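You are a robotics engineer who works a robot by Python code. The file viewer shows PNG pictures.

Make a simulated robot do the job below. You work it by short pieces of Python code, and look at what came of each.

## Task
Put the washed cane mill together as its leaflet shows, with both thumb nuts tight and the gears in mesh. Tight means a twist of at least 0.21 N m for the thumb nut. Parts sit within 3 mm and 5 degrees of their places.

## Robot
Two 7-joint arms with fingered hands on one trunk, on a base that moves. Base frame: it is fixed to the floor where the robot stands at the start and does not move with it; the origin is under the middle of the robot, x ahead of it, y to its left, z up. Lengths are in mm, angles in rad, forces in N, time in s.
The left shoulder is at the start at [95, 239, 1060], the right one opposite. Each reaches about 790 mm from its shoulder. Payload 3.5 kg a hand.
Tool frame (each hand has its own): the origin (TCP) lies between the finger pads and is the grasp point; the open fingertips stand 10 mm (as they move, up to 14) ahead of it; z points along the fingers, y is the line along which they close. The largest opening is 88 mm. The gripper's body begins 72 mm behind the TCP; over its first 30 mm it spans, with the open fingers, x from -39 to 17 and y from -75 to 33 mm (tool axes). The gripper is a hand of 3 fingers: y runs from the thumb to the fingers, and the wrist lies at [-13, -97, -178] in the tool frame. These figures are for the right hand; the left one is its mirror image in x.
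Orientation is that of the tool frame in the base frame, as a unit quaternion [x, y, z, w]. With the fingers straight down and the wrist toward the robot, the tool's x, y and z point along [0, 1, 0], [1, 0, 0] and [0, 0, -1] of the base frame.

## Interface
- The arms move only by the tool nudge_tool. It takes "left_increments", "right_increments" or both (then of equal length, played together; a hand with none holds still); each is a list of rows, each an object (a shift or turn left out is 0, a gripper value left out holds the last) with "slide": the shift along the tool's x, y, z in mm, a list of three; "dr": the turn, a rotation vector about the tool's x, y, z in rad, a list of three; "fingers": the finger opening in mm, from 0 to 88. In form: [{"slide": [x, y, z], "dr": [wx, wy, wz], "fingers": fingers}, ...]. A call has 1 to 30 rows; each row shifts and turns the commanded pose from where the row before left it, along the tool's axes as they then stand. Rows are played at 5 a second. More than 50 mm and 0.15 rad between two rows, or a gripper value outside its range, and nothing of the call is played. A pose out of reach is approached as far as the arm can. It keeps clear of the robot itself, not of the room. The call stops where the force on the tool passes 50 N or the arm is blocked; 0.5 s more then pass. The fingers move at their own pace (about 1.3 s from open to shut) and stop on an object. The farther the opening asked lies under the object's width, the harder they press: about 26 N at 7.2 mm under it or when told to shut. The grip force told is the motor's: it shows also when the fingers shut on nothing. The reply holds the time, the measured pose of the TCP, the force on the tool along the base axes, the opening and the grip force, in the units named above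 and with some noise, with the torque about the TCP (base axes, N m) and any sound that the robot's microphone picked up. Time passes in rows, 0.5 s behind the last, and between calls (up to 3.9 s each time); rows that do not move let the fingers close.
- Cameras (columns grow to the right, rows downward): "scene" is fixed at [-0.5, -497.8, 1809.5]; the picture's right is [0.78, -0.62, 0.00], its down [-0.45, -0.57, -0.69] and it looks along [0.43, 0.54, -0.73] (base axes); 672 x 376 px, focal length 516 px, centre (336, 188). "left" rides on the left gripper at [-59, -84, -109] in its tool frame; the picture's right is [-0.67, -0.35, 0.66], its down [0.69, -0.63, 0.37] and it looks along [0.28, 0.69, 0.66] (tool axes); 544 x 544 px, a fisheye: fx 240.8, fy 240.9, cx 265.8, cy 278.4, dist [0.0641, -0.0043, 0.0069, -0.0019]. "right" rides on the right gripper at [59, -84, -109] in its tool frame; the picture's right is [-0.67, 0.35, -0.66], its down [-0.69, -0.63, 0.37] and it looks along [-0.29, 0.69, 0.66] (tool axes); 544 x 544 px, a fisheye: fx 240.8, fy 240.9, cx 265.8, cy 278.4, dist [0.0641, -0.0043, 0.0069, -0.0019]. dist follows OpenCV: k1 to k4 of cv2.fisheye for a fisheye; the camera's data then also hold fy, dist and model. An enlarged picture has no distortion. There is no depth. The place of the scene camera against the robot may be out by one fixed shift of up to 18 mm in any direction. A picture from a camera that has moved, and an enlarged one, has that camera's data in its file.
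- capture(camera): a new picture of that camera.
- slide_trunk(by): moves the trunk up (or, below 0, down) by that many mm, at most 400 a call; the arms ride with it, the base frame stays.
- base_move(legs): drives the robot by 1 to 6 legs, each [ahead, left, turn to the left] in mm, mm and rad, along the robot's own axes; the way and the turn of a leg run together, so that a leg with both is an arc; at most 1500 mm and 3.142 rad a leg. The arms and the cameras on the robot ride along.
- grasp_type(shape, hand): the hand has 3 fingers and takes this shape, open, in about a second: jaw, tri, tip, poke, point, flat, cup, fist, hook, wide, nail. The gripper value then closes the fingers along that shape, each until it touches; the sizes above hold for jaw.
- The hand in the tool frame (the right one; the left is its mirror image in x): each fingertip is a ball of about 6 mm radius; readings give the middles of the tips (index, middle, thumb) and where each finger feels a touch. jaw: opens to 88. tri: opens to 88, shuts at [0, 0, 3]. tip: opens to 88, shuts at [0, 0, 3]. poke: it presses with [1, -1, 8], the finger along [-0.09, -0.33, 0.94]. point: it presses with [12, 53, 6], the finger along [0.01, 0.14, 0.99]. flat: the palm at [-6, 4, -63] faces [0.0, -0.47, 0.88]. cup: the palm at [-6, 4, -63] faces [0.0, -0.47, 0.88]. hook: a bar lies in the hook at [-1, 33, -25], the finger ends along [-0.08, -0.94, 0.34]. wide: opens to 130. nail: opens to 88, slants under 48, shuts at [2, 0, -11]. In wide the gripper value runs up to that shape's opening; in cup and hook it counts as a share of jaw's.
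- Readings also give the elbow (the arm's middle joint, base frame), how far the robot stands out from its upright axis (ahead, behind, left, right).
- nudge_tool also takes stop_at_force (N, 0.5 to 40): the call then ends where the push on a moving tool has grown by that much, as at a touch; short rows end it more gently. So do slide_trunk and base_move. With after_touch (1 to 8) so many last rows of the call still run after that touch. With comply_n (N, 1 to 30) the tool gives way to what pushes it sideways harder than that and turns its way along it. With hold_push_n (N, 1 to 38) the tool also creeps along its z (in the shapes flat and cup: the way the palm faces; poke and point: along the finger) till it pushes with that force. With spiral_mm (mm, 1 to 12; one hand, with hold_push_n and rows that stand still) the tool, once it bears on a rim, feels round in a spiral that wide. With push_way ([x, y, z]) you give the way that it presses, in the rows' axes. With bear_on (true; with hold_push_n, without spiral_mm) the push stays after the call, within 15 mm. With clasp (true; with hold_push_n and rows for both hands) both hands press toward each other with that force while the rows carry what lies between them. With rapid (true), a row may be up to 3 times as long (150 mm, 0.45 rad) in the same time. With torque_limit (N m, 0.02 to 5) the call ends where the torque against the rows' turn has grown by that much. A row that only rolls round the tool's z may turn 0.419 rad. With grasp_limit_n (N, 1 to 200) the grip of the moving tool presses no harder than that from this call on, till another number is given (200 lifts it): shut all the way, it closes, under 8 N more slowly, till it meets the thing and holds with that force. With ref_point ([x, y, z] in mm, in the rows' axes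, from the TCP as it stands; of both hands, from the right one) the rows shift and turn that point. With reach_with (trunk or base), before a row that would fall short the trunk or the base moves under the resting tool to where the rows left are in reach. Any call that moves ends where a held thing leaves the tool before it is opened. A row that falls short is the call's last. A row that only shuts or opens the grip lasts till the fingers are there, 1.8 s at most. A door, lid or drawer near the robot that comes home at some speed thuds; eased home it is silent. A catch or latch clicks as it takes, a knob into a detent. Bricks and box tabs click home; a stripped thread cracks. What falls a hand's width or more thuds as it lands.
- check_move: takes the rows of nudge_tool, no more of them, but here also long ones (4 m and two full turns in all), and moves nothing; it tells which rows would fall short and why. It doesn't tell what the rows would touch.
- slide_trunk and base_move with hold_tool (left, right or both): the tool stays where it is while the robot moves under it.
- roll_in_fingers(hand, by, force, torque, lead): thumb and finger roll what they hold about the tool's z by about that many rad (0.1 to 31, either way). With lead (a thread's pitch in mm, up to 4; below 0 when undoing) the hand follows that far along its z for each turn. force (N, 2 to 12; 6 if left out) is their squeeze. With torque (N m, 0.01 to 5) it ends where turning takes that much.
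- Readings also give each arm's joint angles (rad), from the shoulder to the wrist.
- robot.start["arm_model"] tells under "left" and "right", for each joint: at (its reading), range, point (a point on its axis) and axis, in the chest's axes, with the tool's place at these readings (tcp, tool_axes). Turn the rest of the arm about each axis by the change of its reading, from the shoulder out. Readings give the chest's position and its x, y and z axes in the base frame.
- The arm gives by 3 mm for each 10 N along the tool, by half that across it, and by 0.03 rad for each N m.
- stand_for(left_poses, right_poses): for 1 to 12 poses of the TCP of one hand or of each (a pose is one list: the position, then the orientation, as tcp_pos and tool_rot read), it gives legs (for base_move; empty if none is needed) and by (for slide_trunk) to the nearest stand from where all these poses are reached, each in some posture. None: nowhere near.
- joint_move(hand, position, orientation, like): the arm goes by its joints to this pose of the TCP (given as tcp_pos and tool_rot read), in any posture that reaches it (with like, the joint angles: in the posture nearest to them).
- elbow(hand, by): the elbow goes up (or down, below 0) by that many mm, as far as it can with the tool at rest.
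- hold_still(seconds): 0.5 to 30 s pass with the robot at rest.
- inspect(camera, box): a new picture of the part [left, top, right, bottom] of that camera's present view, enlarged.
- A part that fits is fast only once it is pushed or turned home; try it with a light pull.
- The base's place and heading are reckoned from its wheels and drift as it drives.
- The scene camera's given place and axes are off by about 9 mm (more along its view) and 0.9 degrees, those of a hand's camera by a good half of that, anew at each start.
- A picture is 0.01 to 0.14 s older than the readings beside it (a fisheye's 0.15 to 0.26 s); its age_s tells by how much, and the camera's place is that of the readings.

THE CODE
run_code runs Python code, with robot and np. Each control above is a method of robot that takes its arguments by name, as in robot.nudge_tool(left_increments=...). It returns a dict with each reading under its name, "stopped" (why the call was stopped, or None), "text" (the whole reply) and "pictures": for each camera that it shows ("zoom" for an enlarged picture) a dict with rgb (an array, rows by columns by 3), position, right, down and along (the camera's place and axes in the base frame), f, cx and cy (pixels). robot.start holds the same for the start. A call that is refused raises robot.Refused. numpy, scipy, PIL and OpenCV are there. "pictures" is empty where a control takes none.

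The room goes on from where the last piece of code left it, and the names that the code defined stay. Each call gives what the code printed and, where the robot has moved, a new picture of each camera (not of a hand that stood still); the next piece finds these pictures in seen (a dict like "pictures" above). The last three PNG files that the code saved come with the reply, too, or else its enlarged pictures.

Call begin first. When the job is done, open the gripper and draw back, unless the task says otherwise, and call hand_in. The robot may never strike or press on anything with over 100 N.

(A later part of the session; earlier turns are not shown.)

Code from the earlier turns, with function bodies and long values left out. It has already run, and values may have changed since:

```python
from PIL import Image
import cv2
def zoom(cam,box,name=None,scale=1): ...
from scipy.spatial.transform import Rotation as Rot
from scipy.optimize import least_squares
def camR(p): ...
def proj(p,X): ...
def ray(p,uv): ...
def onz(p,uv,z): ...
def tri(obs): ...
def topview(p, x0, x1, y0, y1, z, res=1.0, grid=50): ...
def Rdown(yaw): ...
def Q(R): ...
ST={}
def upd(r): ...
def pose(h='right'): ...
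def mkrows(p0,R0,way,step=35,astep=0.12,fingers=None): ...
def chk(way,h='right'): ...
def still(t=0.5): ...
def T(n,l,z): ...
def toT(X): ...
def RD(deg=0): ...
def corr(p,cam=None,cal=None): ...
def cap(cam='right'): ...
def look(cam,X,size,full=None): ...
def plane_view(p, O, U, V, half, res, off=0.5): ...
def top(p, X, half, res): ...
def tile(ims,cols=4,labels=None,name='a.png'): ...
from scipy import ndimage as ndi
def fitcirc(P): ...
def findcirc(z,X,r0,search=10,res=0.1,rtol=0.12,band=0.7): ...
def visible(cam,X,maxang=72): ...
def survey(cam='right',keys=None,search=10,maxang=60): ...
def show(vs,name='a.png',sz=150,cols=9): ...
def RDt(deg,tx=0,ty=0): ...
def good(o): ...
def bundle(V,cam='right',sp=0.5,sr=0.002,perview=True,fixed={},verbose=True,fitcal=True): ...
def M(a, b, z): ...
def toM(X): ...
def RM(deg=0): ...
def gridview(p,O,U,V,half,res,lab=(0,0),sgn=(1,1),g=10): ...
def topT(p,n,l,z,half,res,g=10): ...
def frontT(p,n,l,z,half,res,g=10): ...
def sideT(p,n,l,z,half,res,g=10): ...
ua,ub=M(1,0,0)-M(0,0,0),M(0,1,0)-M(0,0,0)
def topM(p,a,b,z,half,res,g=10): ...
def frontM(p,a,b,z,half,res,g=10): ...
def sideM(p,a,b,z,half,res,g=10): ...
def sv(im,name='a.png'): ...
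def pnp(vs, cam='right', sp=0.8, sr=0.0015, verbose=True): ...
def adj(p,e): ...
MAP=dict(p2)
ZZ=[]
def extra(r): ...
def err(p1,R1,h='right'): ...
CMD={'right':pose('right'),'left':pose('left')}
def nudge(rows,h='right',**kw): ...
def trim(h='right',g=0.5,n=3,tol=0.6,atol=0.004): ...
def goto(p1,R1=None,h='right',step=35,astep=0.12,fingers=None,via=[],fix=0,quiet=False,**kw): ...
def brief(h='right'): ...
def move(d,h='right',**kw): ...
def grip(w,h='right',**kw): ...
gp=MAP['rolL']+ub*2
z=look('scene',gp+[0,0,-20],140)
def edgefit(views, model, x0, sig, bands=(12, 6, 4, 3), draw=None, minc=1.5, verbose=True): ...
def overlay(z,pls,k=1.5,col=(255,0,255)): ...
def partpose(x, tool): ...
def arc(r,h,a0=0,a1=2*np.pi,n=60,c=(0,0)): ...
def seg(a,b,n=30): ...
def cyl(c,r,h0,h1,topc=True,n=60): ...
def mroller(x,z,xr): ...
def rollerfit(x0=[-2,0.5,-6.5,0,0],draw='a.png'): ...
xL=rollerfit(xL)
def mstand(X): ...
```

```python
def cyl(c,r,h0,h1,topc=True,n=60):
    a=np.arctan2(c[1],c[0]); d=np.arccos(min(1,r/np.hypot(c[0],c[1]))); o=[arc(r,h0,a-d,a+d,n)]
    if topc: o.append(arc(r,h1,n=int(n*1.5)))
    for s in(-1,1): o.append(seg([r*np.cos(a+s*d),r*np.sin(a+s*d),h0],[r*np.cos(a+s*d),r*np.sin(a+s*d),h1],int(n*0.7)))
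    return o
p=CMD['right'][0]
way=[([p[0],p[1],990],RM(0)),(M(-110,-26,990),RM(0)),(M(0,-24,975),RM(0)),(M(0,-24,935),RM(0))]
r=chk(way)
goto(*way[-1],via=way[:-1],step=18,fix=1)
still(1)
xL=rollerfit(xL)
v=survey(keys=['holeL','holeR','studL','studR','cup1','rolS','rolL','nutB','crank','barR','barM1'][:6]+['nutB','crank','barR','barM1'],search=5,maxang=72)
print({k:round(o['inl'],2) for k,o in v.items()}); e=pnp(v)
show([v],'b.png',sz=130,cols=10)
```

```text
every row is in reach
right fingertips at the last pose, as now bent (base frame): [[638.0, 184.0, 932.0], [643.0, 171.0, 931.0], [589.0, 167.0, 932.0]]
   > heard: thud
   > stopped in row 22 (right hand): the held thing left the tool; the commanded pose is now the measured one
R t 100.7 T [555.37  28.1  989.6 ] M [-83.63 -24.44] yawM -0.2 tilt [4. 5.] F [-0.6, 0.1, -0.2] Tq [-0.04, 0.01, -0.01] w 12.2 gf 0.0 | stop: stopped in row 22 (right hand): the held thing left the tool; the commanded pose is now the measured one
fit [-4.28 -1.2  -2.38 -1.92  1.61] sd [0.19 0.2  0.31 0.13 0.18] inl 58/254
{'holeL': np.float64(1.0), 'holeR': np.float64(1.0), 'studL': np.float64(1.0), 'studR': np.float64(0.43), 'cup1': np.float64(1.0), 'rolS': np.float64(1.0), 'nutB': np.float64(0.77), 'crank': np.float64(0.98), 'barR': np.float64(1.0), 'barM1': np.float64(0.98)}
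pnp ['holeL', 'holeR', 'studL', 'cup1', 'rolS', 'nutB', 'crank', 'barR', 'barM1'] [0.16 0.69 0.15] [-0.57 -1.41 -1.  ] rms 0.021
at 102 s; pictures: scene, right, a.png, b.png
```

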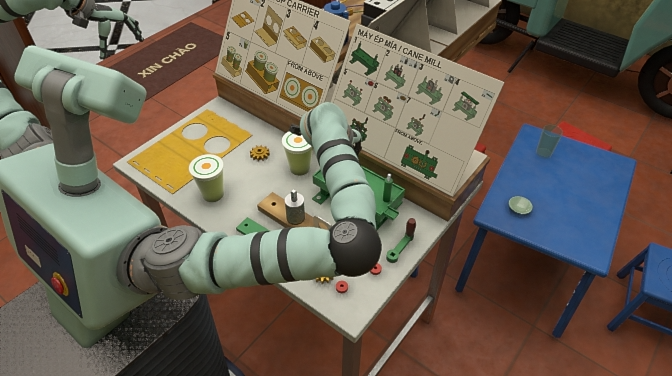

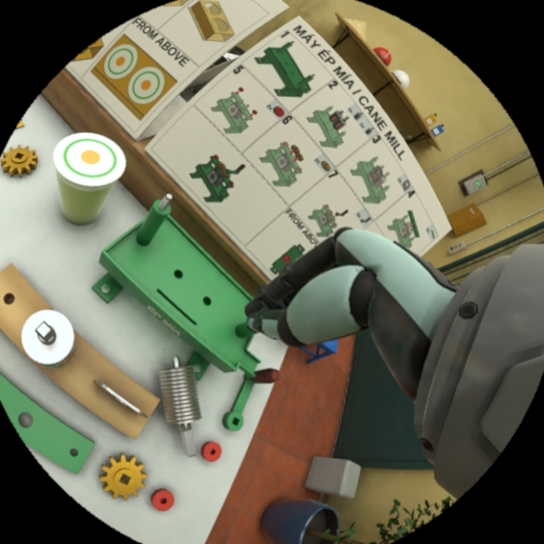

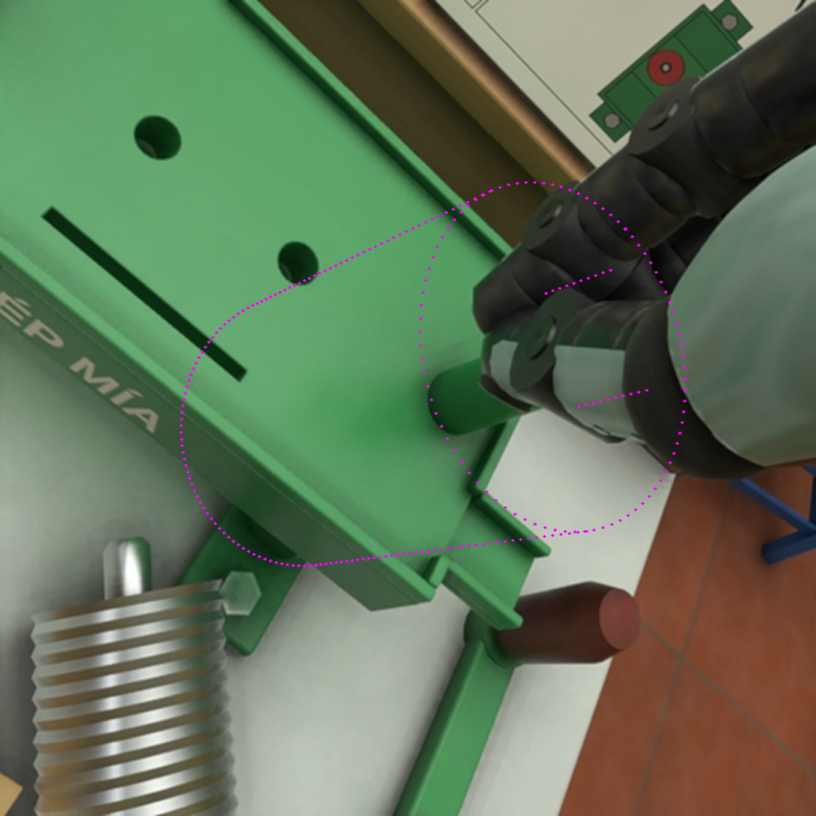

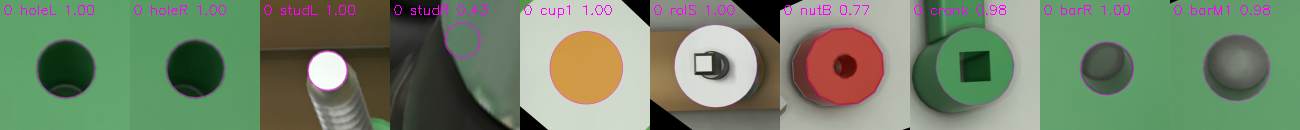

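```python
cap()
z=look('right',T(510,-40,785),220); z=adj(z,e)
sv(topT(z,505,-35,785,(130,100),0.3,20),'a.png')
z2=adj(look('right',T(478,37,810),110),e)
sv(topT(z2,478,37,842,(42,15),0.15),'b.png')
for k,o in v.items(): print(k,toT(onz(adj(o['z'],e),o['uv'],MAP[k][2]))-toT(MAP[k]))
```

```text
holeL [ 0.   -0.01  0.  ]
holeR [ 0.02 -0.    0.  ]
studL [0.   0.01 0.  ]
studR [ 4.68 -1.19  0.  ]
cup1 [-0.01 -0.01  0.  ]
rolS [ 0.02 -0.01  0.  ]
nutB [-0.01  0.04  0.  ]
crank [ 0.01 -0.01  0.  ]
barR [-0.    0.01  0.  ]
barM1 [-0.03 -0.02  0.  ]
at 102 s; pictures: a.png, b.png
```

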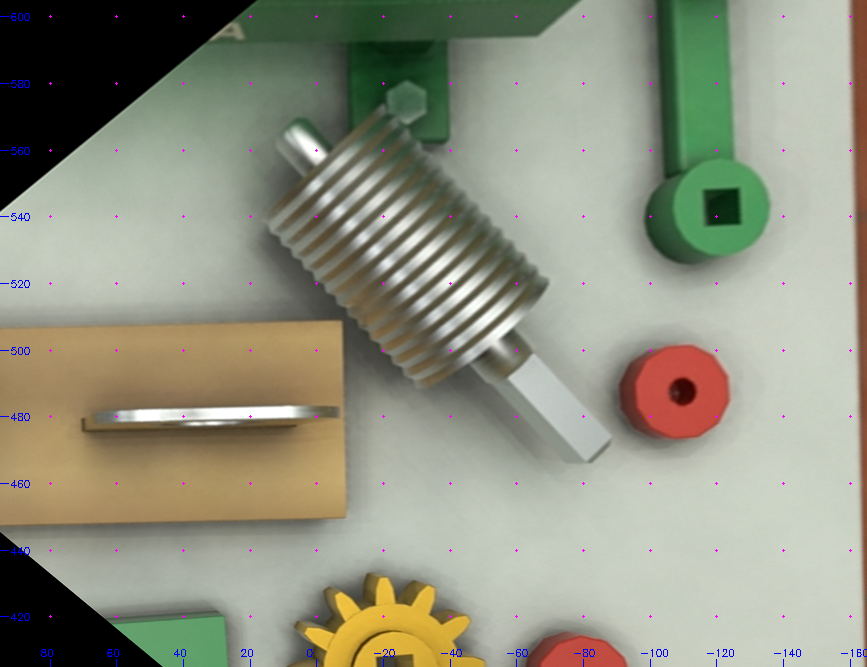

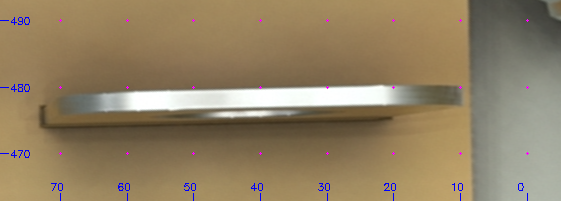

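```python
import os,glob
fs=sorted(glob.glob('/workdir/runs/start0/*'),key=os.path.getmtime)
print([os.path.basename(f) for f in fs[-48:]])
```

```text
['now.json', 'printed.txt', 'c.png', 'a.png', 'pics', 'b.png']
at 102 s; pictures: none, as the robot has not moved
```

```python
fs=sorted(glob.glob('/workdir/runs/start0/pics/*'),key=os.path.getmtime)
print([os.path.basename(f) for f in fs[-48:]])
```

```text
['210_zoom.png', '324_zoom.png', '279_zoom.png', '406_zoom.png', '198_zoom.png', '454_zoom.png', '319_zoom.json', '476_zoom.json', '161_zoom.json', '021_left.png', '202_zoom.png', '114_zoom.json', '209_zoom.png', '352_zoom.png', '213_zoom.png', '144_zoom.png', '133_right.png', '355_zoom.png', '387_zoom.png', '386_zoom.png', '005_zoom.json', '264_zoom.json', '124_zoom.png', '473_zoom.png', '178_zoom.png', '485_zoom.json', '457_scene.json', '320_zoom.json', '240_zoom.json', '463_right.png', '231_zoom.png', '001_scene.json', '305_zoom.png', '447_right.png', '394_zoom.png', '340_scene.json', '404_zoom.json', '377_zoom.json', '000_right.json', '482_right.png', '125_zoom.json', '294_zoom.png', '019_scene.png', '149_zoom.png', '131_zoom.json', '331_zoom.png', '031_zoom.png', '123_zoom.png']
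at 102 s; pictures: none, as the robot has not moved
```

```python
fs=sorted(glob.glob('/workdir/runs/start0/pics/*.png'))
sel=[f for f in fs if 440<=int(os.path.basename(f)[:3])<=470]
print([os.path.basename(f) for f in sel])
rs=[f for f in sel if f.endswith('right.png')]
ims=[cv2.resize(np.array(Image.open(f).convert('RGB'))[215:395,190:370],None,fx=2,fy=2,interpolation=cv2.INTER_CUBIC) for f in rs]
tile(ims,4,[os.path.basename(f) for f in rs])
```

```text
['440_zoom.png', '441_left.png', '441_right.png', '441_scene.png', '445_right.png', '446_zoom.png', '447_left.png', '447_right.png', '447_scene.png', '453_right.png', '454_zoom.png', '455_scene.png', '456_zoom.png', '457_left.png', '457_right.png', '457_scene.png', '460_right.png', '461_zoom.png', '463_right.png', '464_zoom.png', '465_left.png', '465_right.png', '465_scene.png', '469_right.png', '470_zoom.png']
at 102 s; pictures: a.png
```

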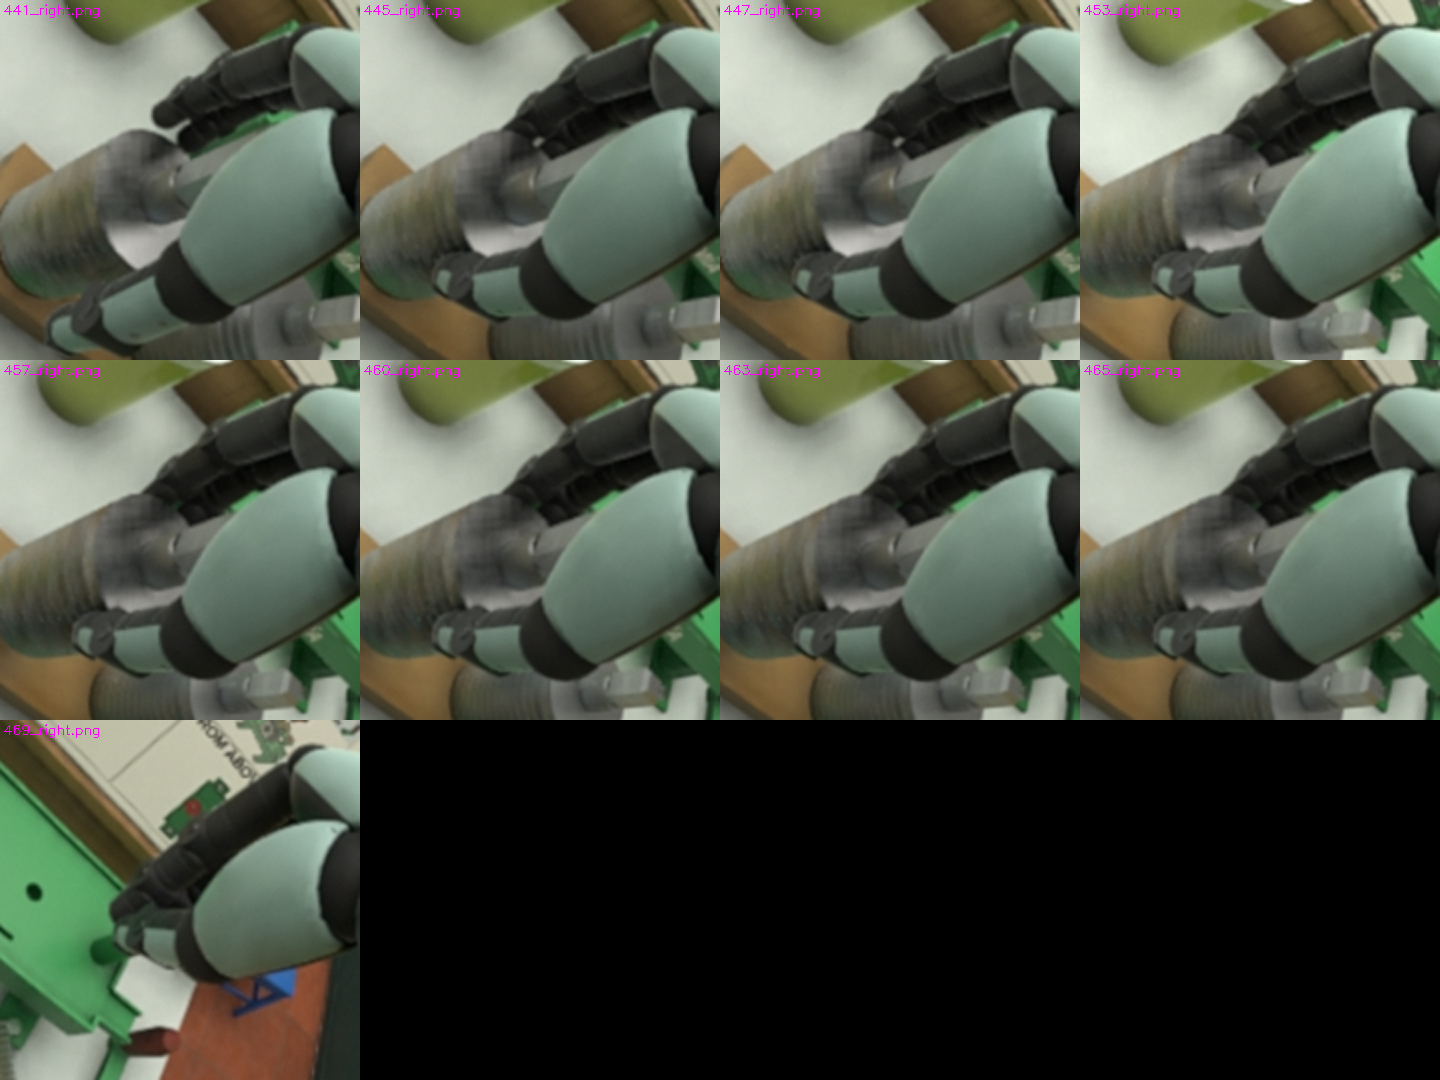

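```python
import json
def loadpic(n):
    f=glob.glob('/workdir/runs/start0/pics/%03d_*.png'%n)[0]; j=json.load(open(f[:-3]+'json')); j['rgb']=np.array(Image.open(f).convert('RGB')); return j
ims=[]
for n in (446,454,464):
    j=loadpic(n)
    f=1500; cx,cy=330,150
    uu,vv=np.meshgrid(np.arange(520),np.arange(760))
    m=np.dstack([(uu-cx+40)/f*j['f']+j['cx'],(vv-cy-100)/f*j['f']+j['cy']]).astype(np.float32)
    im=cv2.remap(j['rgb'],m[...,0],m[...,1],cv2.INTER_CUBIC); ims.append((255*(im/255.)**0.7).astype(np.uint8))
tile(ims,3,['7','20','26'])
```

```text
at 102 s; pictures: a.png
```

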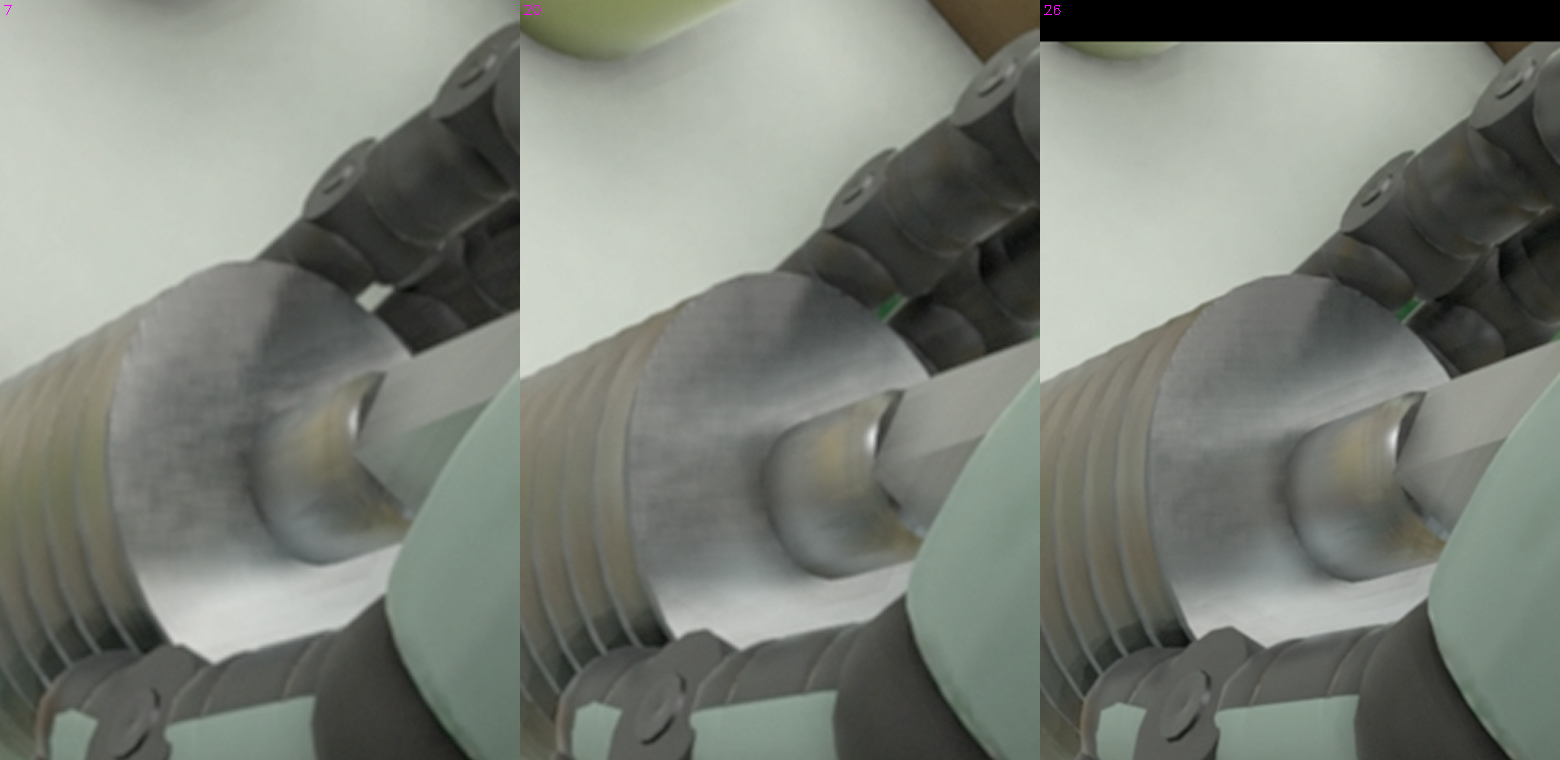

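```python
def shape(s,h='right'):
    r=upd(robot.grasp_type(shape=s,hand=h)); extra(r); return r
ims=[];lab=[]
for s in ('tri','tip','nail','jaw'):
    shape(s)
    for w in (50,28,11):
        nudge([{'fingers':w}]); still(0.5)
        print(s,w,ST['right_grip_width'],ST['right_fingertips'])
    cap(); p,R=pose(); z=look('right',p-R[:,2]*15,90); ims.append(cv2.resize(z['rgb'],(380,380))); lab.append(s)
tile(ims,4,lab)
```

```text
tri 50 49.9 [[6.8, 29.7, 4.1], [-7.7, 30.9, 2.9], [-0.6, -31.5, 3.2]]
tri 28 27.3 [[6.6, 19.7, 3.6], [-6.9, 20.1, 3.2], [-0.1, -21.3, 2.4]]
tri 11 11.3 [[6.5, 11.3, 3.4], [-7.0, 11.1, 3.3], [0.2, -12.9, 2.3]]
tip 50 50.9 [[-0.9, 31.5, 4.3], [-7.8, -3.0, -38.9], [-0.5, -31.0, 3.0]]
tip 28 28.4 [[-0.1, 19.2, 3.0], [-8.4, -3.3, -39.6], [0.4, -21.3, 1.8]]
tip 11 10.5 [[-0.7, 11.8, 2.8], [-6.9, -2.7, -40.3], [0.0, -11.5, 3.2]]
nail 50 50.3 [[-0.7, 30.8, -9.0], [-6.9, -2.7, -40.3], [-0.6, -32.2, -10.2]]
nail 28 27.6 [[0.4, 20.0, -10.2], [-6.9, -2.7, -40.3], [0.8, -20.3, -10.6]]
nail 11 10.2 [[1.5, 11.1, -10.3], [-6.9, -2.7, -40.3], [1.9, -11.4, -10.4]]
jaw 50 49.3 [[4.5, 30.4, 2.5], [-9.0, 31.4, 2.9], [0.0, -31.4, 1.9]]
jaw 28 27.3 [[5.1, 20.0, 3.0], [-8.8, 19.1, 3.5], [-0.4, -19.9, 2.2]]
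jaw 11 10.5 [[4.3, 11.3, 3.8], [-9.1, 10.7, 3.3], [-0.5, -12.3, 1.3]]
at 129 s; pictures: scene, right, a.png
```

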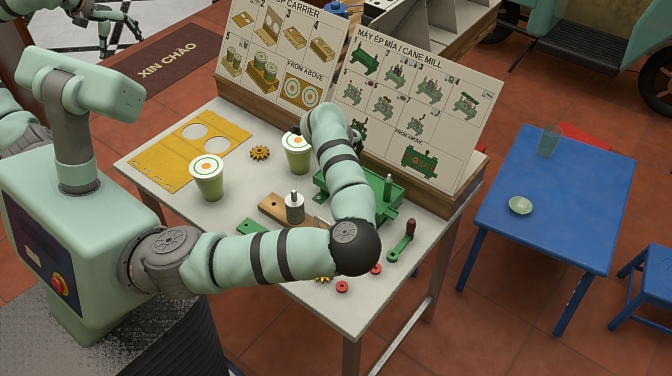

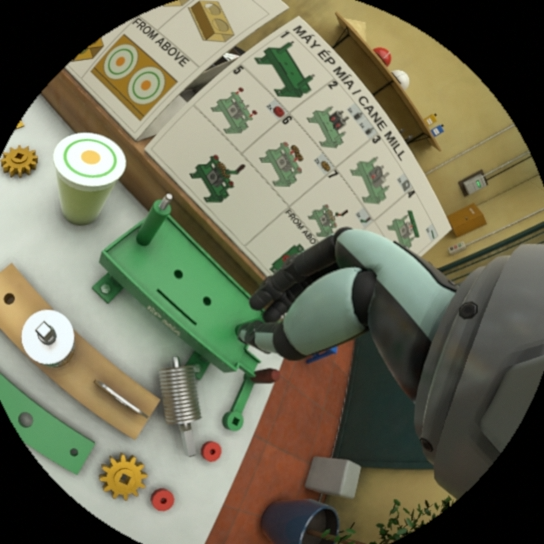

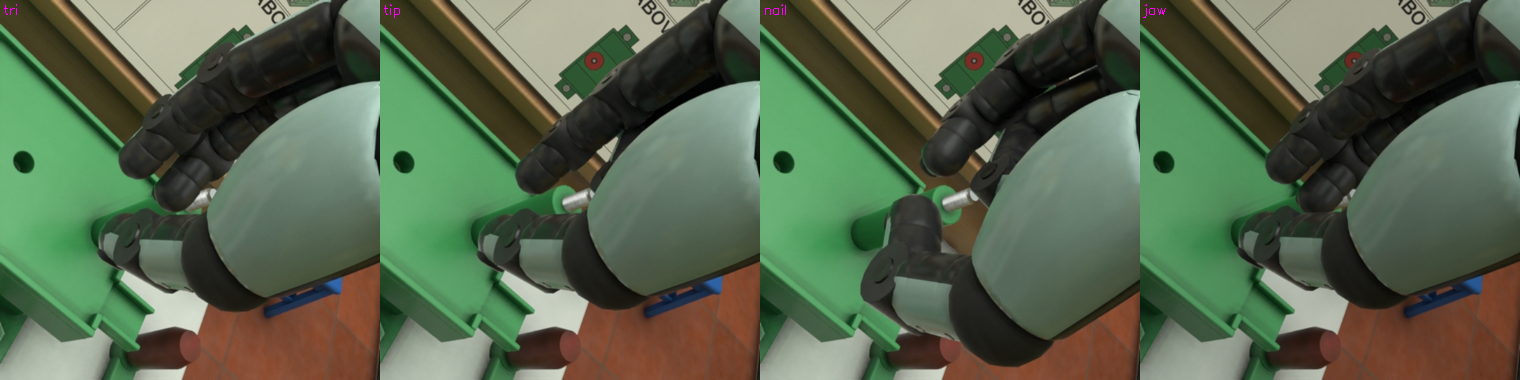

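```python
shape('tri')
gp=MAP['rolS'].copy(); gp[2]=875
goto(gp+[0,0,40],RM(0),via=[([gp[0],gp[1],980],RM(0))],fingers=32,fix=1)
goto(gp,RM(0),step=10,fix=3)
still(0.7)
def tips(): print('   tips',ST['right_fingertips'],'touch',ST.get('right_touch'),'mean',ST.get('right_mean force'))
def upd(r):
    ST.pop('right_touch',None);ST.pop('left_touch',None)
    for k,v in r.items():
        if k not in('pictures',): ST[k]=v
    return r
def rollerfit(x0,draw='a.png',sz=125):
    cap(); p,R=pose(); z=look('right',p+R@np.array(x0[:3])+R[:,2]*22,sz)
    return edgefit([z],mroller,x0,[3,3,3,3,3],draw=draw)
xS=rollerfit([0,0,23,0,0],None)
grip(0,grasp_limit_n=8); still(0.5); tips()
grip(0,grasp_limit_n=200); still(1); brief(); tips()
xS=rollerfit(xS,None)
move([0,0,8],step=3); still(1); brief(); tips()
xS=rollerfit(xS,None)
still(6); brief(); tips()
xS=rollerfit(xS)
```

```text
R t 132.6 T [476.8  130.82 914.6 ] M [-159.8    80.07] yawM 0.3 tilt [-7. -2.] F [-0.2, 0.0, -0.8] Tq [0.03, -0.03, 0.0] w 33.8 gf 0.1 | stop: None
R t 135.9 T [476.44 129.67 876.7 ] M [-160.2    78.93] yawM -0.2 tilt [-4.  5.] F [0.1, 0.1, 0.3] Tq [0.01, 0.03, -0.03] w 33.8 gf 0.2 | stop: None
fit [ 0.24  0.18 24.42 -0.45 -0.34] sd [0.07 0.1  0.19 0.07 0.06] inl 201/254
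   > right_touch: [[6.1, 8.1, 3.0], [-5.5, 8.5, 3.3], [1.1, -2.7, 2.0]]
R t 138.8 T [477.34 129.57 874.9 ] M [-159.3   78.8] yawM -0.2 tilt [-6.  5.] F [-0.6, -1.0, -0.3] Tq [0.03, 0.0, -0.01] w 8.7 gf 8.1 | stop: None
   tips [[7.2, 12.1, 3.4], [-7.5, 11.0, 2.5], [0.8, -8.1, 1.8]] touch [[6.7, 8.1, 3.5], [-4.3, 8.3, 2.9], [1.4, -3.3, 1.6]] mean [-0.3, -0.41, 0.4]
   > right_touch: [[5.5, 8.2, 1.8], [-4.0, 16.4, -6.6], [0.5, 7.2, -1.0]]
R t 140.1 T [475.43 130.21 875.9 ] M [-161.19   79.49] yawM -0.2 tilt [-2.  7.] F [-2.9, 0.3, 1.4] Tq [0.06, 0.0, -0.02] w 4.7 gf 22.3 | stop: None
R t 141.1 T [475.19 130.06 876.  ] M [-161.43   79.34] yawM -0.2 tilt [-5.  7.] F [-2.9, -0.6, 2.8] Tq [0.01, 0.02, -0.01] w 3.5 gf 26.2 | stop: None
   tips [[7.9, 4.1, 1.0], [-8.5, 2.0, -0.4], [1.0, 4.7, -2.4]] touch [[5.0, 6.8, 0.0], [-4.6, 14.6, -7.6], [-0.5, 7.3, -2.0]] mean [-3.08, -0.31, 2.29]
fit [ 2.74 -1.76 20.09 -3.68 -3.95] sd [0.1  0.2  0.31 0.12 0.08] inl 140/254
   > stopped in row 3 (right hand): the held thing left the tool; the commanded pose is now the measured one
R t 142.6 T [475.89 131.75 883.  ] M [-160.7    81.02] yawM -0.1 tilt [-1.  6.] F [-1.5, -1.4, 1.5] Tq [-0.03, 0.0, -0.02] w 0.1 gf 6.7 | stop: stopped in row 3 (right hand): the held thing left the tool; the commanded pose is now the measured one
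R t 143.6 T [475.81 131.87 882.9 ] M [-160.77   81.14] yawM -0.1 tilt [-1.  6.] F [-2.2, -1.3, 1.5] Tq [0.01, 0.02, 0.0] w 0.1 gf 14.4 | stop: None
   tips [[6.9, 3.0, 2.1], [-8.5, -3.8, -1.9], [0.5, 6.7, -0.7]] touch None mean [-1.8, -0.5, 1.17]
fit [ 1.83  1.01 23.93 -0.3  -3.09] sd [0.11 0.21 0.32 0.14 0.1 ] inl 137/254
R t 149.6 T [475.81 131.87 883.3 ] M [-160.77   81.14] yawM -0.1 tilt [-1.  6.] F [-1.3, -0.5, 1.9] Tq [0.01, -0.02, -0.02] w 0.1 gf 4.9 | stop: None
   tips [[5.9, -0.1, 1.9], [-8.0, -5.5, -1.2], [-0.7, 11.1, -2.7]] touch None mean [-1.79, -0.57, 1.42]
fit [ 1.23  4.68 29.16  0.5  -3.38] sd [0.11 0.23 0.4  0.14 0.09] inl 131/254
at 150 s; pictures: scene, right, a.png
```

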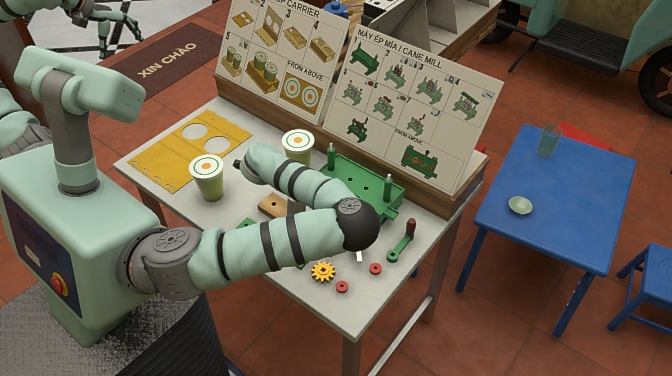

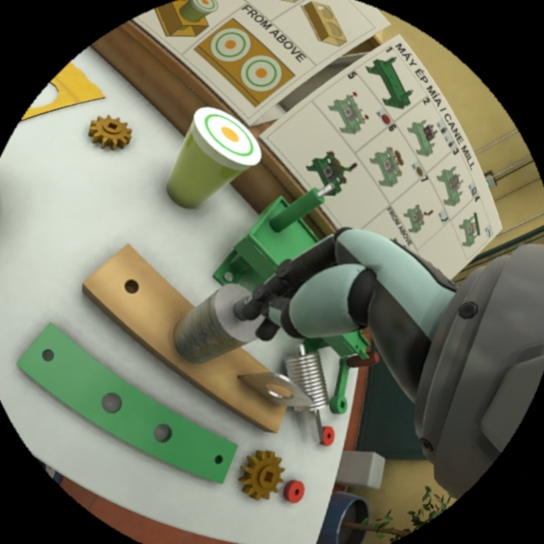

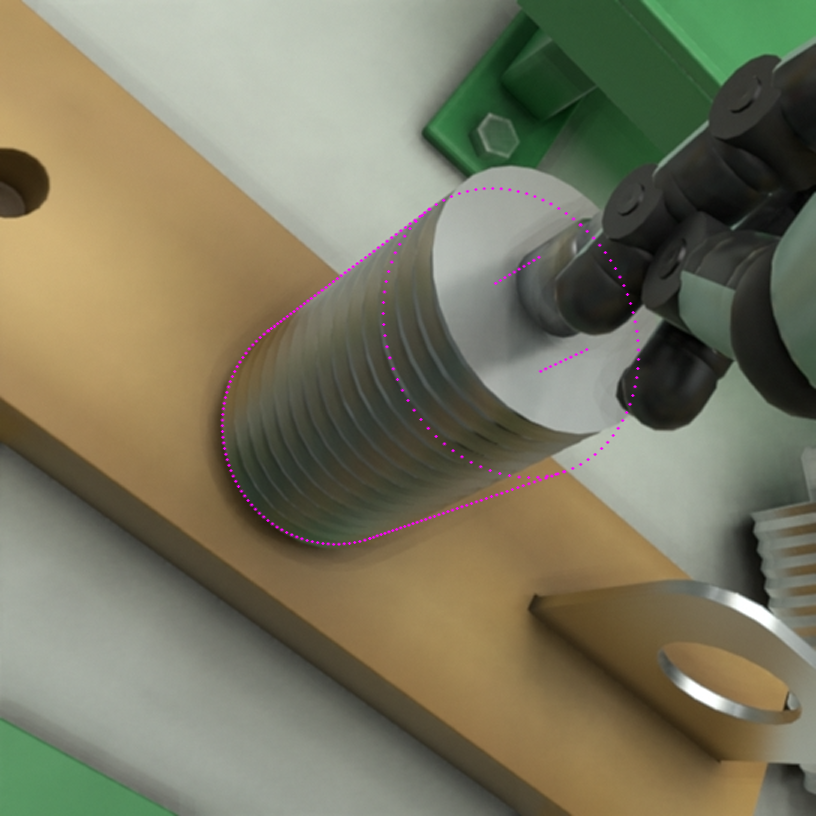

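```python
xS=rollerfit([0,12,17,8,0],'a.png')
P,R=partpose(xS,pose()); print(toT(P),toT(R[:,2]),'bottom',toT(P-70*R[:,2]),'shaft',toT(P+25*R[:,2]))
p,Rt=pose(); z=look('right',p+Rt@np.array([0,8,0]),60); z['rgb']=(255*(z['rgb']/255.)**0.6).astype(np.uint8); sv(z['rgb'],'b.png')
cap('left'); z=look('left',p-[0,0,30],170); sv(z['rgb'],'c.png')
```

```text
fit [-1.38 16.29 22.6  12.   -0.18] sd [0.12 0.2  0.25 0.18 0.12] inl 143/254
[492.14 130.97 860.71] [0.21 0.   0.98] bottom [477.63 130.82 792.23] shaft [497.33 131.02 885.17]
at 150 s; pictures: a.png, b.png, c.png
```

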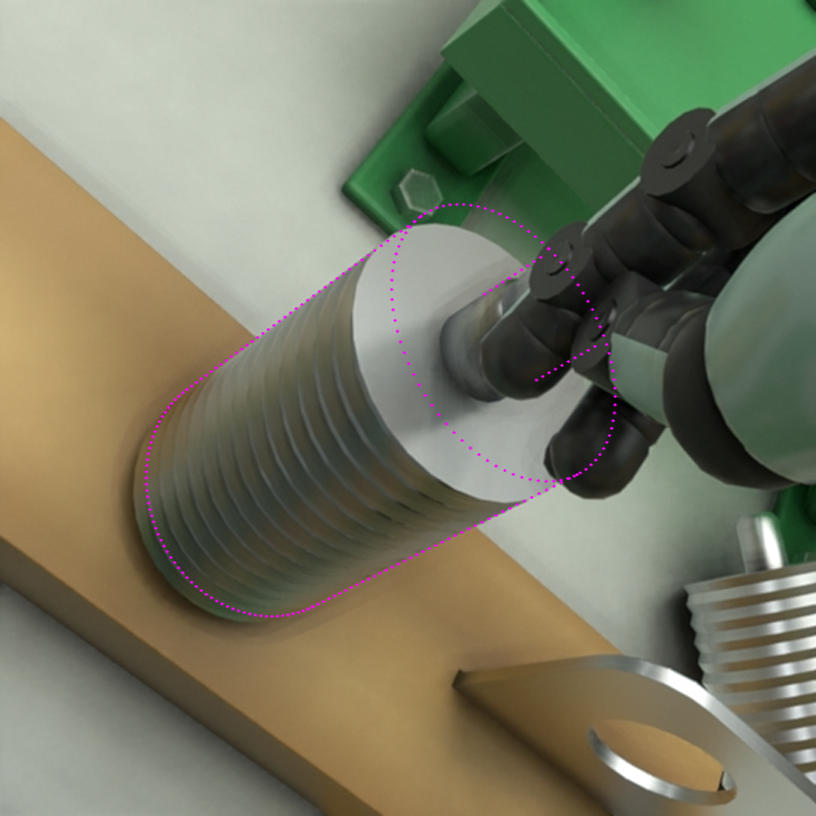

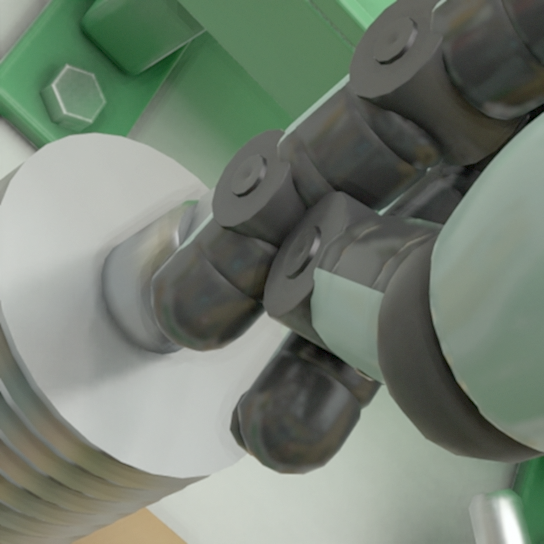

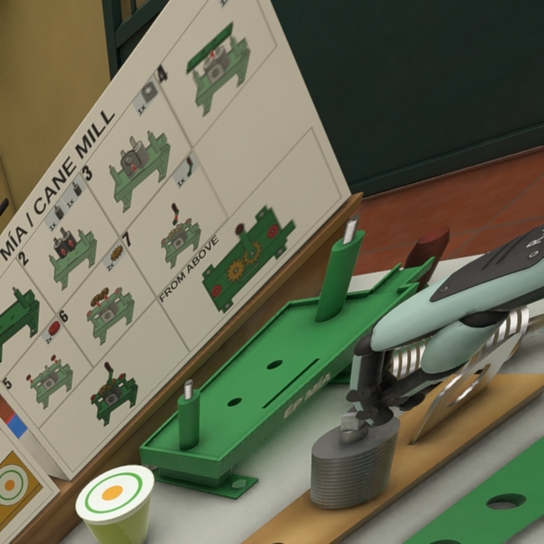

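```python
move(-ua*16+[0,0,1],step=1.5); tips()
move(-ua*8+[0,0,4],step=2)
move([0,0,25],step=8); grip(60); still(1)
v=survey(keys=['holeL','holeR','studL','cup1','rolS','nutB','barR','barM1','barM2','barL'],search=5,maxang=72)
MAPr=MAP.pop('rolS'); MAP.pop('rolL'); e=pnp(v)
o=v['rolS']; print(o['r'],o['inl'],toT(onz(adj(o['z'],e),o['uv'],851.9)),toT(MAPr))
z=adj(look('right',MAPr,90),e); sv(topT(z,476.2,130.9,883.5,(25,25),0.1,5))
```

```text
R t 152.3 T [460.58 130.74 885.3 ] M [-176.03   80.36] yawM -0.1 tilt [-1.  6.] F [0.2, -0.9, -0.4] Tq [0.02, 0.0, 0.02] w 0.1 gf 5.0 | stop: None
   tips [[6.5, -0.6, 2.1], [-8.0, -5.5, -1.2], [0.2, 10.8, -3.5]] touch None mean [-1.79, -0.57, 1.42]
R t 153.8 T [452.2  131.32 889.1 ] M [-184.39   81.14] yawM -0.1 tilt [-4.  5.] F [-0.3, -0.1, 0.4] Tq [-0.02, 0.0, -0.04] w 0.1 gf 15.2 | stop: None
R t 155.1 T [452.37 132.51 915.1 ] M [-184.2    82.33] yawM -0.1 tilt [-4.  5.] F [0.5, 0.5, 0.1] Tq [-0.03, 0.0, 0.01] w 0.1 gf 26.3 | stop: None
R t 156.3 T [452.31 132.73 914.9 ] M [-184.24   82.54] yawM -0.1 tilt [-4.  5.] F [-0.1, -0.4, 0.5] Tq [0.01, 0.0, -0.04] w 58.9 gf 0.1 | stop: None
pnp ['studL', 'cup1', 'nutB', 'barR', 'barM1', 'barM2', 'barL'] [0.72 0.27 0.19] [ 0.46 -0.25  1.24] rms 0.059
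23.925723816004304 0.9111111111111111 [477.   131.08 851.9 ] [476.24 130.92 851.9 ]
at 157 s; pictures: scene, right, a.png
```

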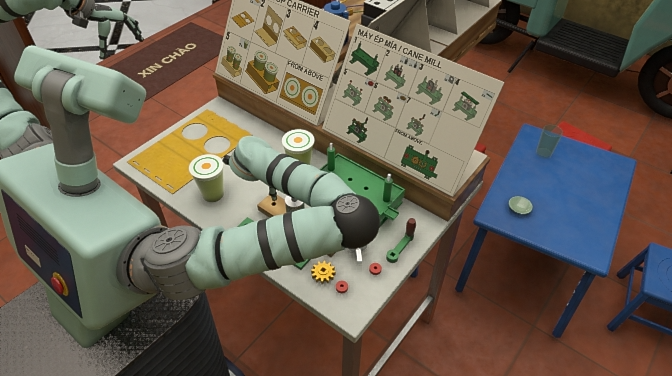

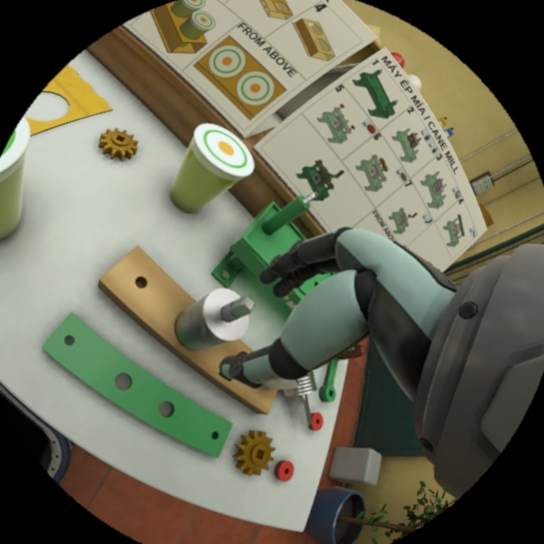

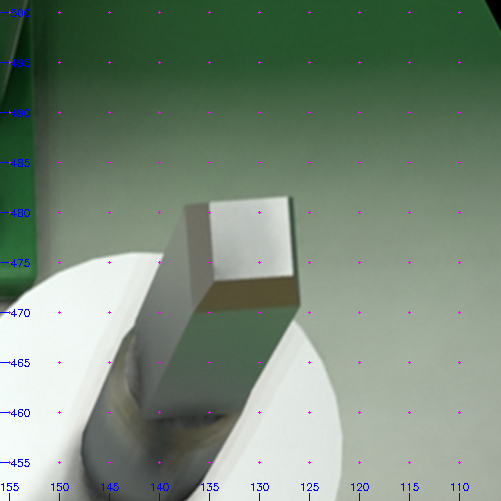

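```python
RS=T(477.0,131.08,851.9)
goto(RS+[0,0,65],RM(2)); shape('tip')
gp=RS.copy(); gp[2]=875
goto(gp+[0,0,25],RM(2),fingers=28,fix=1)
goto(gp,RM(2),step=10,fix=3)
still(0.7); brief()
xS=rollerfit([0,0,23,0,0],None)
for f in (5,9,13):
    grip(0,grasp_limit_n=f); still(1); tips()
xS=rollerfit(xS)
```

```text
R t 157.9 T [477.37 135.1  917.3 ] M [-159.14   84.33] yawM 1.7 tilt [-8.  3.] F [-0.8, -0.1, 0.2] Tq [0.01, -0.02, 0.01] w 59.0 gf 0.0 | stop: None
R t 160.7 T [475.83 131.04 899.9 ] M [-160.77   80.31] yawM 1.7 tilt [ 2. -1.] F [-0.5, -0.3, 0.4] Tq [0.01, 0.03, 0.01] w 27.8 gf 0.1 | stop: None
R t 164.0 T [476.6  131.28 874.6 ] M [-160.     80.53] yawM 2.0 tilt [0. 7.] F [0.6, -0.3, 0.7] Tq [0.0, 0.02, 0.02] w 27.9 gf 0.1 | stop: None
R t 164.7 T [476.58 131.18 874.5 ] M [-160.02   80.43] yawM 1.9 tilt [-2.  7.] F [0.4, 0.3, 0.0] Tq [-0.04, -0.03, 0.0] w 27.9 gf 0.0 | stop: None
fit [-1.48  0.91 23.16 -0.03 -0.3 ] sd [0.08 0.11 0.21 0.07 0.06] inl 208/254
   > right_touch: [[0.5, 6.0, 3.7], -, [0.7, -3.7, 1.8]]
R t 166.4 T [476.91 130.38 874.3 ] M [-159.71   79.63] yawM 1.9 tilt [0. 7.] F [2.2, 1.6, -1.0] Tq [0.03, -0.01, 0.0] w 5.4 gf 4.6 | stop: None
   tips [[0.3, 10.3, 3.9], [-7.6, -2.5, -48.2], [0.6, -8.6, 2.1]] touch [[-0.1, 6.8, 4.0], None, [0.4, -3.8, 1.9]] mean [2.43, -0.07, 0.25]
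   > right_touch: [[1.9, 7.1, 4.0], -, [0.2, -3.7, 3.3]]
R t 168.1 T [477.01 130.36 874.7 ] M [-159.61   79.61] yawM 1.9 tilt [0. 7.] F [2.0, 0.3, 0.1] Tq [0.01, 0.0, -0.06] w 3.0 gf 8.9 | stop: None
   tips [[1.9, 10.1, 3.9], [-6.8, -1.9, -48.8], [0.1, -8.0, 1.6]] touch [[1.8, 7.4, 4.4], None, [1.0, -3.9, 2.0]] mean [2.19, -0.89, 0.1]
   > right_touch: [[0.5, 6.8, 4.0], -, [1.1, -4.1, 2.0]]
R t 169.7 T [477.1  130.75 874.6 ] M [-159.51   79.99] yawM 1.9 tilt [0. 7.] F [2.3, -0.2, 0.1] Tq [0.0, -0.03, 0.01] w 3.3 gf 13.2 | stop: None
   tips [[2.0, 8.3, 4.7], [-6.8, -1.9, -48.8], [0.1, -8.0, 1.6]] touch [[2.2, 6.4, 4.0], None, [0.6, -5.1, 2.1]] mean [2.89, -0.17, -0.05]
fit [ 0.51  0.26 21.92 -0.07 -0.36] sd [0.07 0.1  0.2  0.07 0.06] inl 206/254
at 171 s; pictures: scene, right, a.png
```

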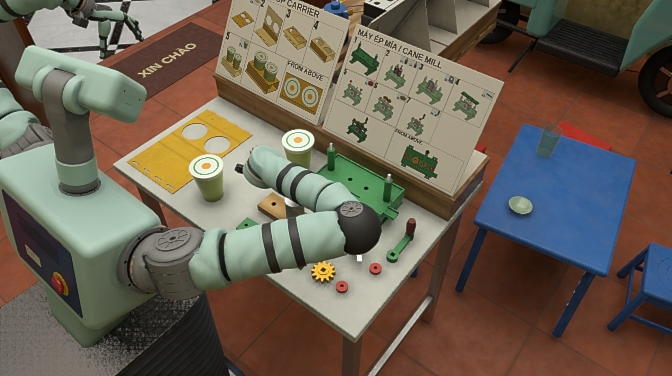

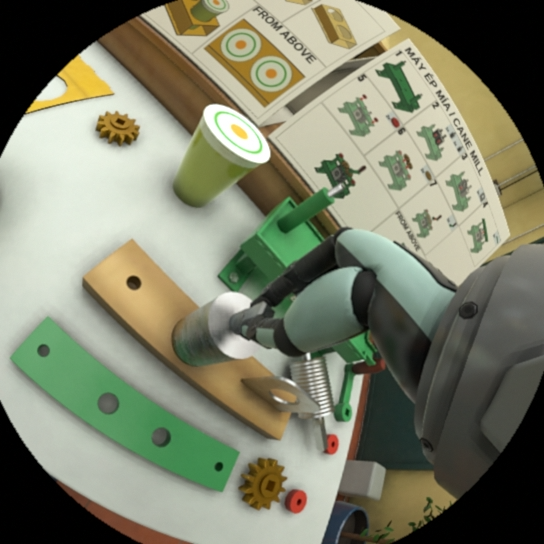

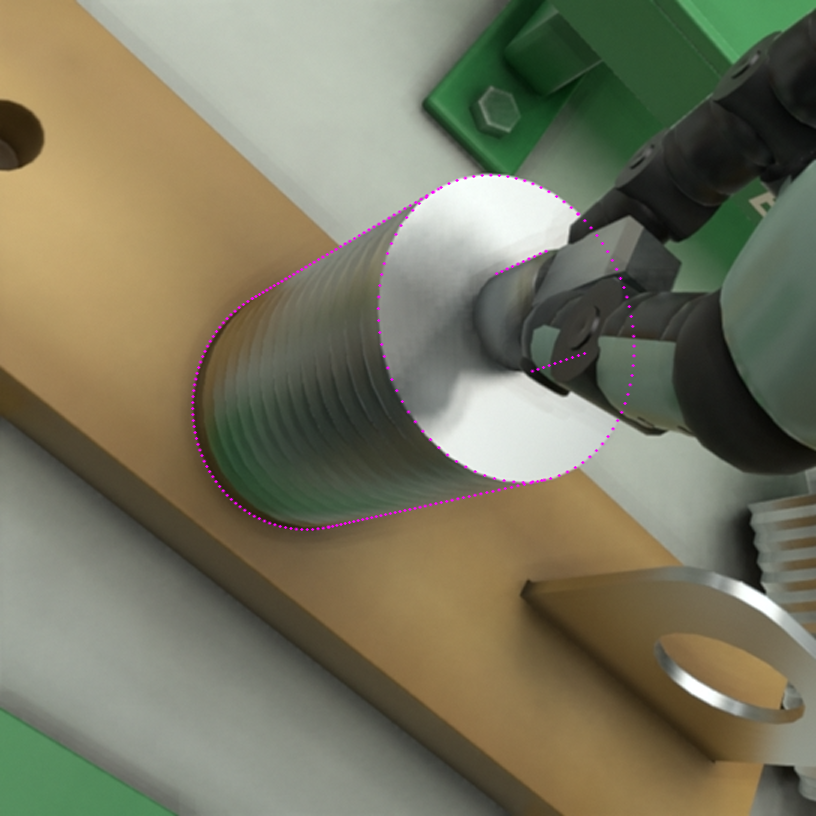

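```python
move([0,0,9],step=3); still(1); brief(); tips()
xS=rollerfit(xS,None)
still(8); brief(); tips()
xS=rollerfit(xS)
```

```text
> right_touch: [[2.4, 6.1, 4.1], -, [1.5, -4.3, 2.1]]
R t 172.0 T [478.68 129.16 883.8 ] M [-157.97   78.36] yawM 2.0 tilt [-2.  7.] F [-0.4, 0.3, -9.0] Tq [-0.02, 0.03, 0.02] w 3.5 gf 13.1 | stop: None
R t 173.0 T [478.5  129.71 884.3 ] M [-158.13   78.92] yawM 1.9 tilt [-2.  7.] F [0.2, 1.2, -8.9] Tq [0.01, -0.01, 0.02] w 3.5 gf 13.0 | stop: None
   tips [[2.0, 8.3, 4.7], [-6.8, -1.9, -48.8], [0.6, -8.7, 1.9]] touch [[2.0, 5.8, 3.9], None, [0.7, -5.0, 2.5]] mean [0.41, 0.1, -9.75]
fit [ 0.42 -1.19 24.92  0.61  0.01] sd [0.07 0.09 0.18 0.07 0.06] inl 217/254
R t 181.0 T [478.5  129.71 884.2 ] M [-158.13   78.92] yawM 1.9 tilt [-2.  7.] F [0.3, -0.2, -9.6] Tq [-0.03, 0.02, -0.01] w 3.5 gf 12.9 | stop: None
   tips [[2.0, 8.3, 4.7], [-6.8, -1.9, -48.8], [0.6, -8.7, 1.9]] touch [[2.0, 5.6, 3.9], None, [2.5, -4.9, 2.1]] mean [0.05, -0.09, -9.84]
fit [ 0.42 -1.21 24.96  0.62 -0.  ] sd [0.06 0.09 0.18 0.06 0.06] inl 215/254
at 181 s; pictures: scene, right, a.png
```

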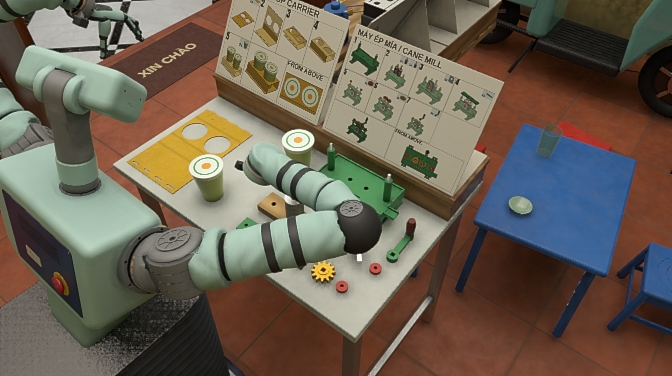

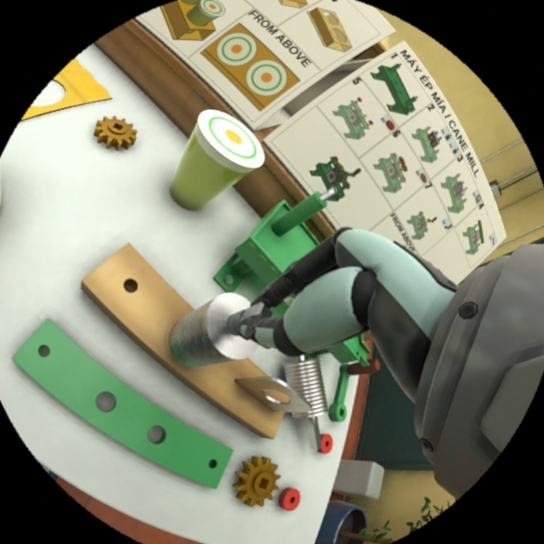

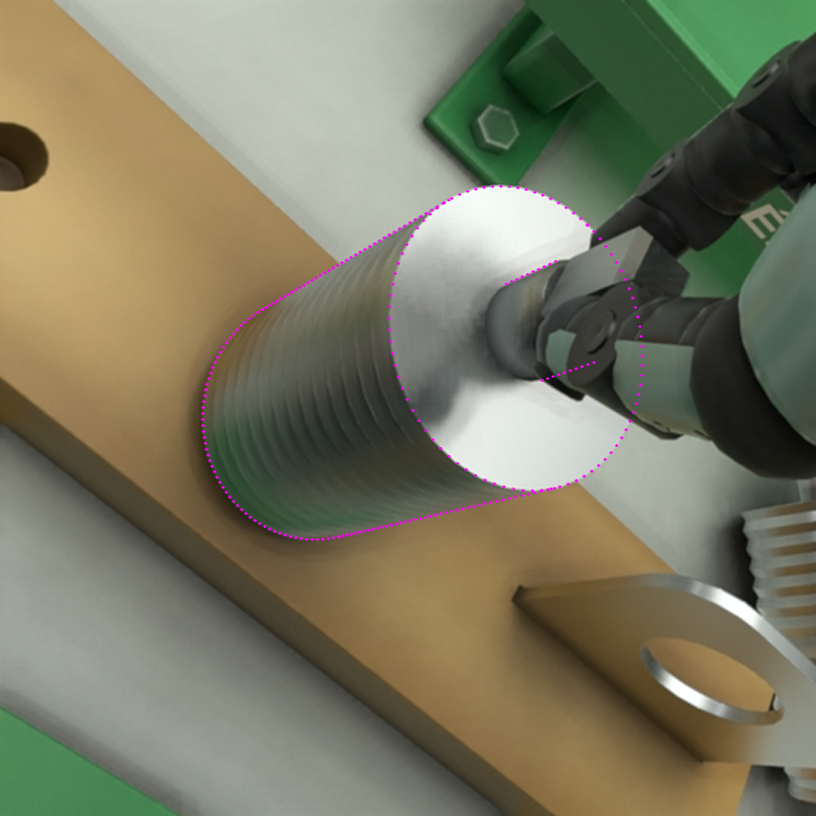

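```python
rows=[]
for i in range(5): rows+=[{'slide':[0,0,4]},{'slide':[0,0,-4]}]
nudge(rows); still(0.5); brief(); xS=rollerfit(xS,None)
move([0,0,-4],step=2); still(0.5); xS=rollerfit(xS,None)
for f in (10,8,6.5):
    r=grip(0,grasp_limit_n=f); still(1.5); tips(); xS=rollerfit(xS,None)
    if ST['right_mean force'][2]>-8: break
sv(np.zeros((8,8,3),np.uint8))
```

```text
> right_touch: [[2.0, 7.0, 3.7], -, [2.1, -5.0, 2.1]]
R t 183.8 T [477.21 128.57 883.6 ] M [-159.45   77.81] yawM 1.9 tilt [-2.  7.] F [0.5, -0.3, -9.3] Tq [-0.03, -0.04, 0.02] w 3.5 gf 12.9 | stop: None
fit [ 1.   -0.88 24.12  0.02  0.02] sd [0.07 0.09 0.18 0.07 0.06] inl 212/254
   > right_touch: [[2.1, 5.8, 3.7], -, [2.3, -5.7, 1.9]]
R t 184.5 T [477.63 129.5  880.4 ] M [-159.01   78.73] yawM 1.9 tilt [-2.  7.] F [-0.5, 0.2, -9.8] Tq [0.02, -0.04, -0.02] w 3.5 gf 13.1 | stop: None
fit [ 0.86 -1.9  25.53  0.05  0.2 ] sd [0.07 0.09 0.18 0.07 0.07] inl 192/254
   > right_touch: [[1.3, 4.7, 4.3], -, [1.9, -6.2, 2.9]]
R t 185.7 T [477.53 129.52 880.6 ] M [-159.1    78.76] yawM 1.9 tilt [-2.  7.] F [0.3, -1.1, -8.7] Tq [0.02, -0.07, 0.0] w 3.3 gf 10.6 | stop: None
   tips [[2.2, 8.9, 3.6], [-6.8, -1.9, -48.8], [3.0, -9.0, 3.6]] touch [[2.5, 5.8, 3.8], None, [3.9, -5.0, 3.4]] mean [0.89, -0.09, -7.36]
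fit [ 1.06 -1.39 28.97 -0.19 -0.36] sd [0.07 0.09 0.19 0.07 0.06] inl 211/254
at 187 s; pictures: scene, right, a.png
```

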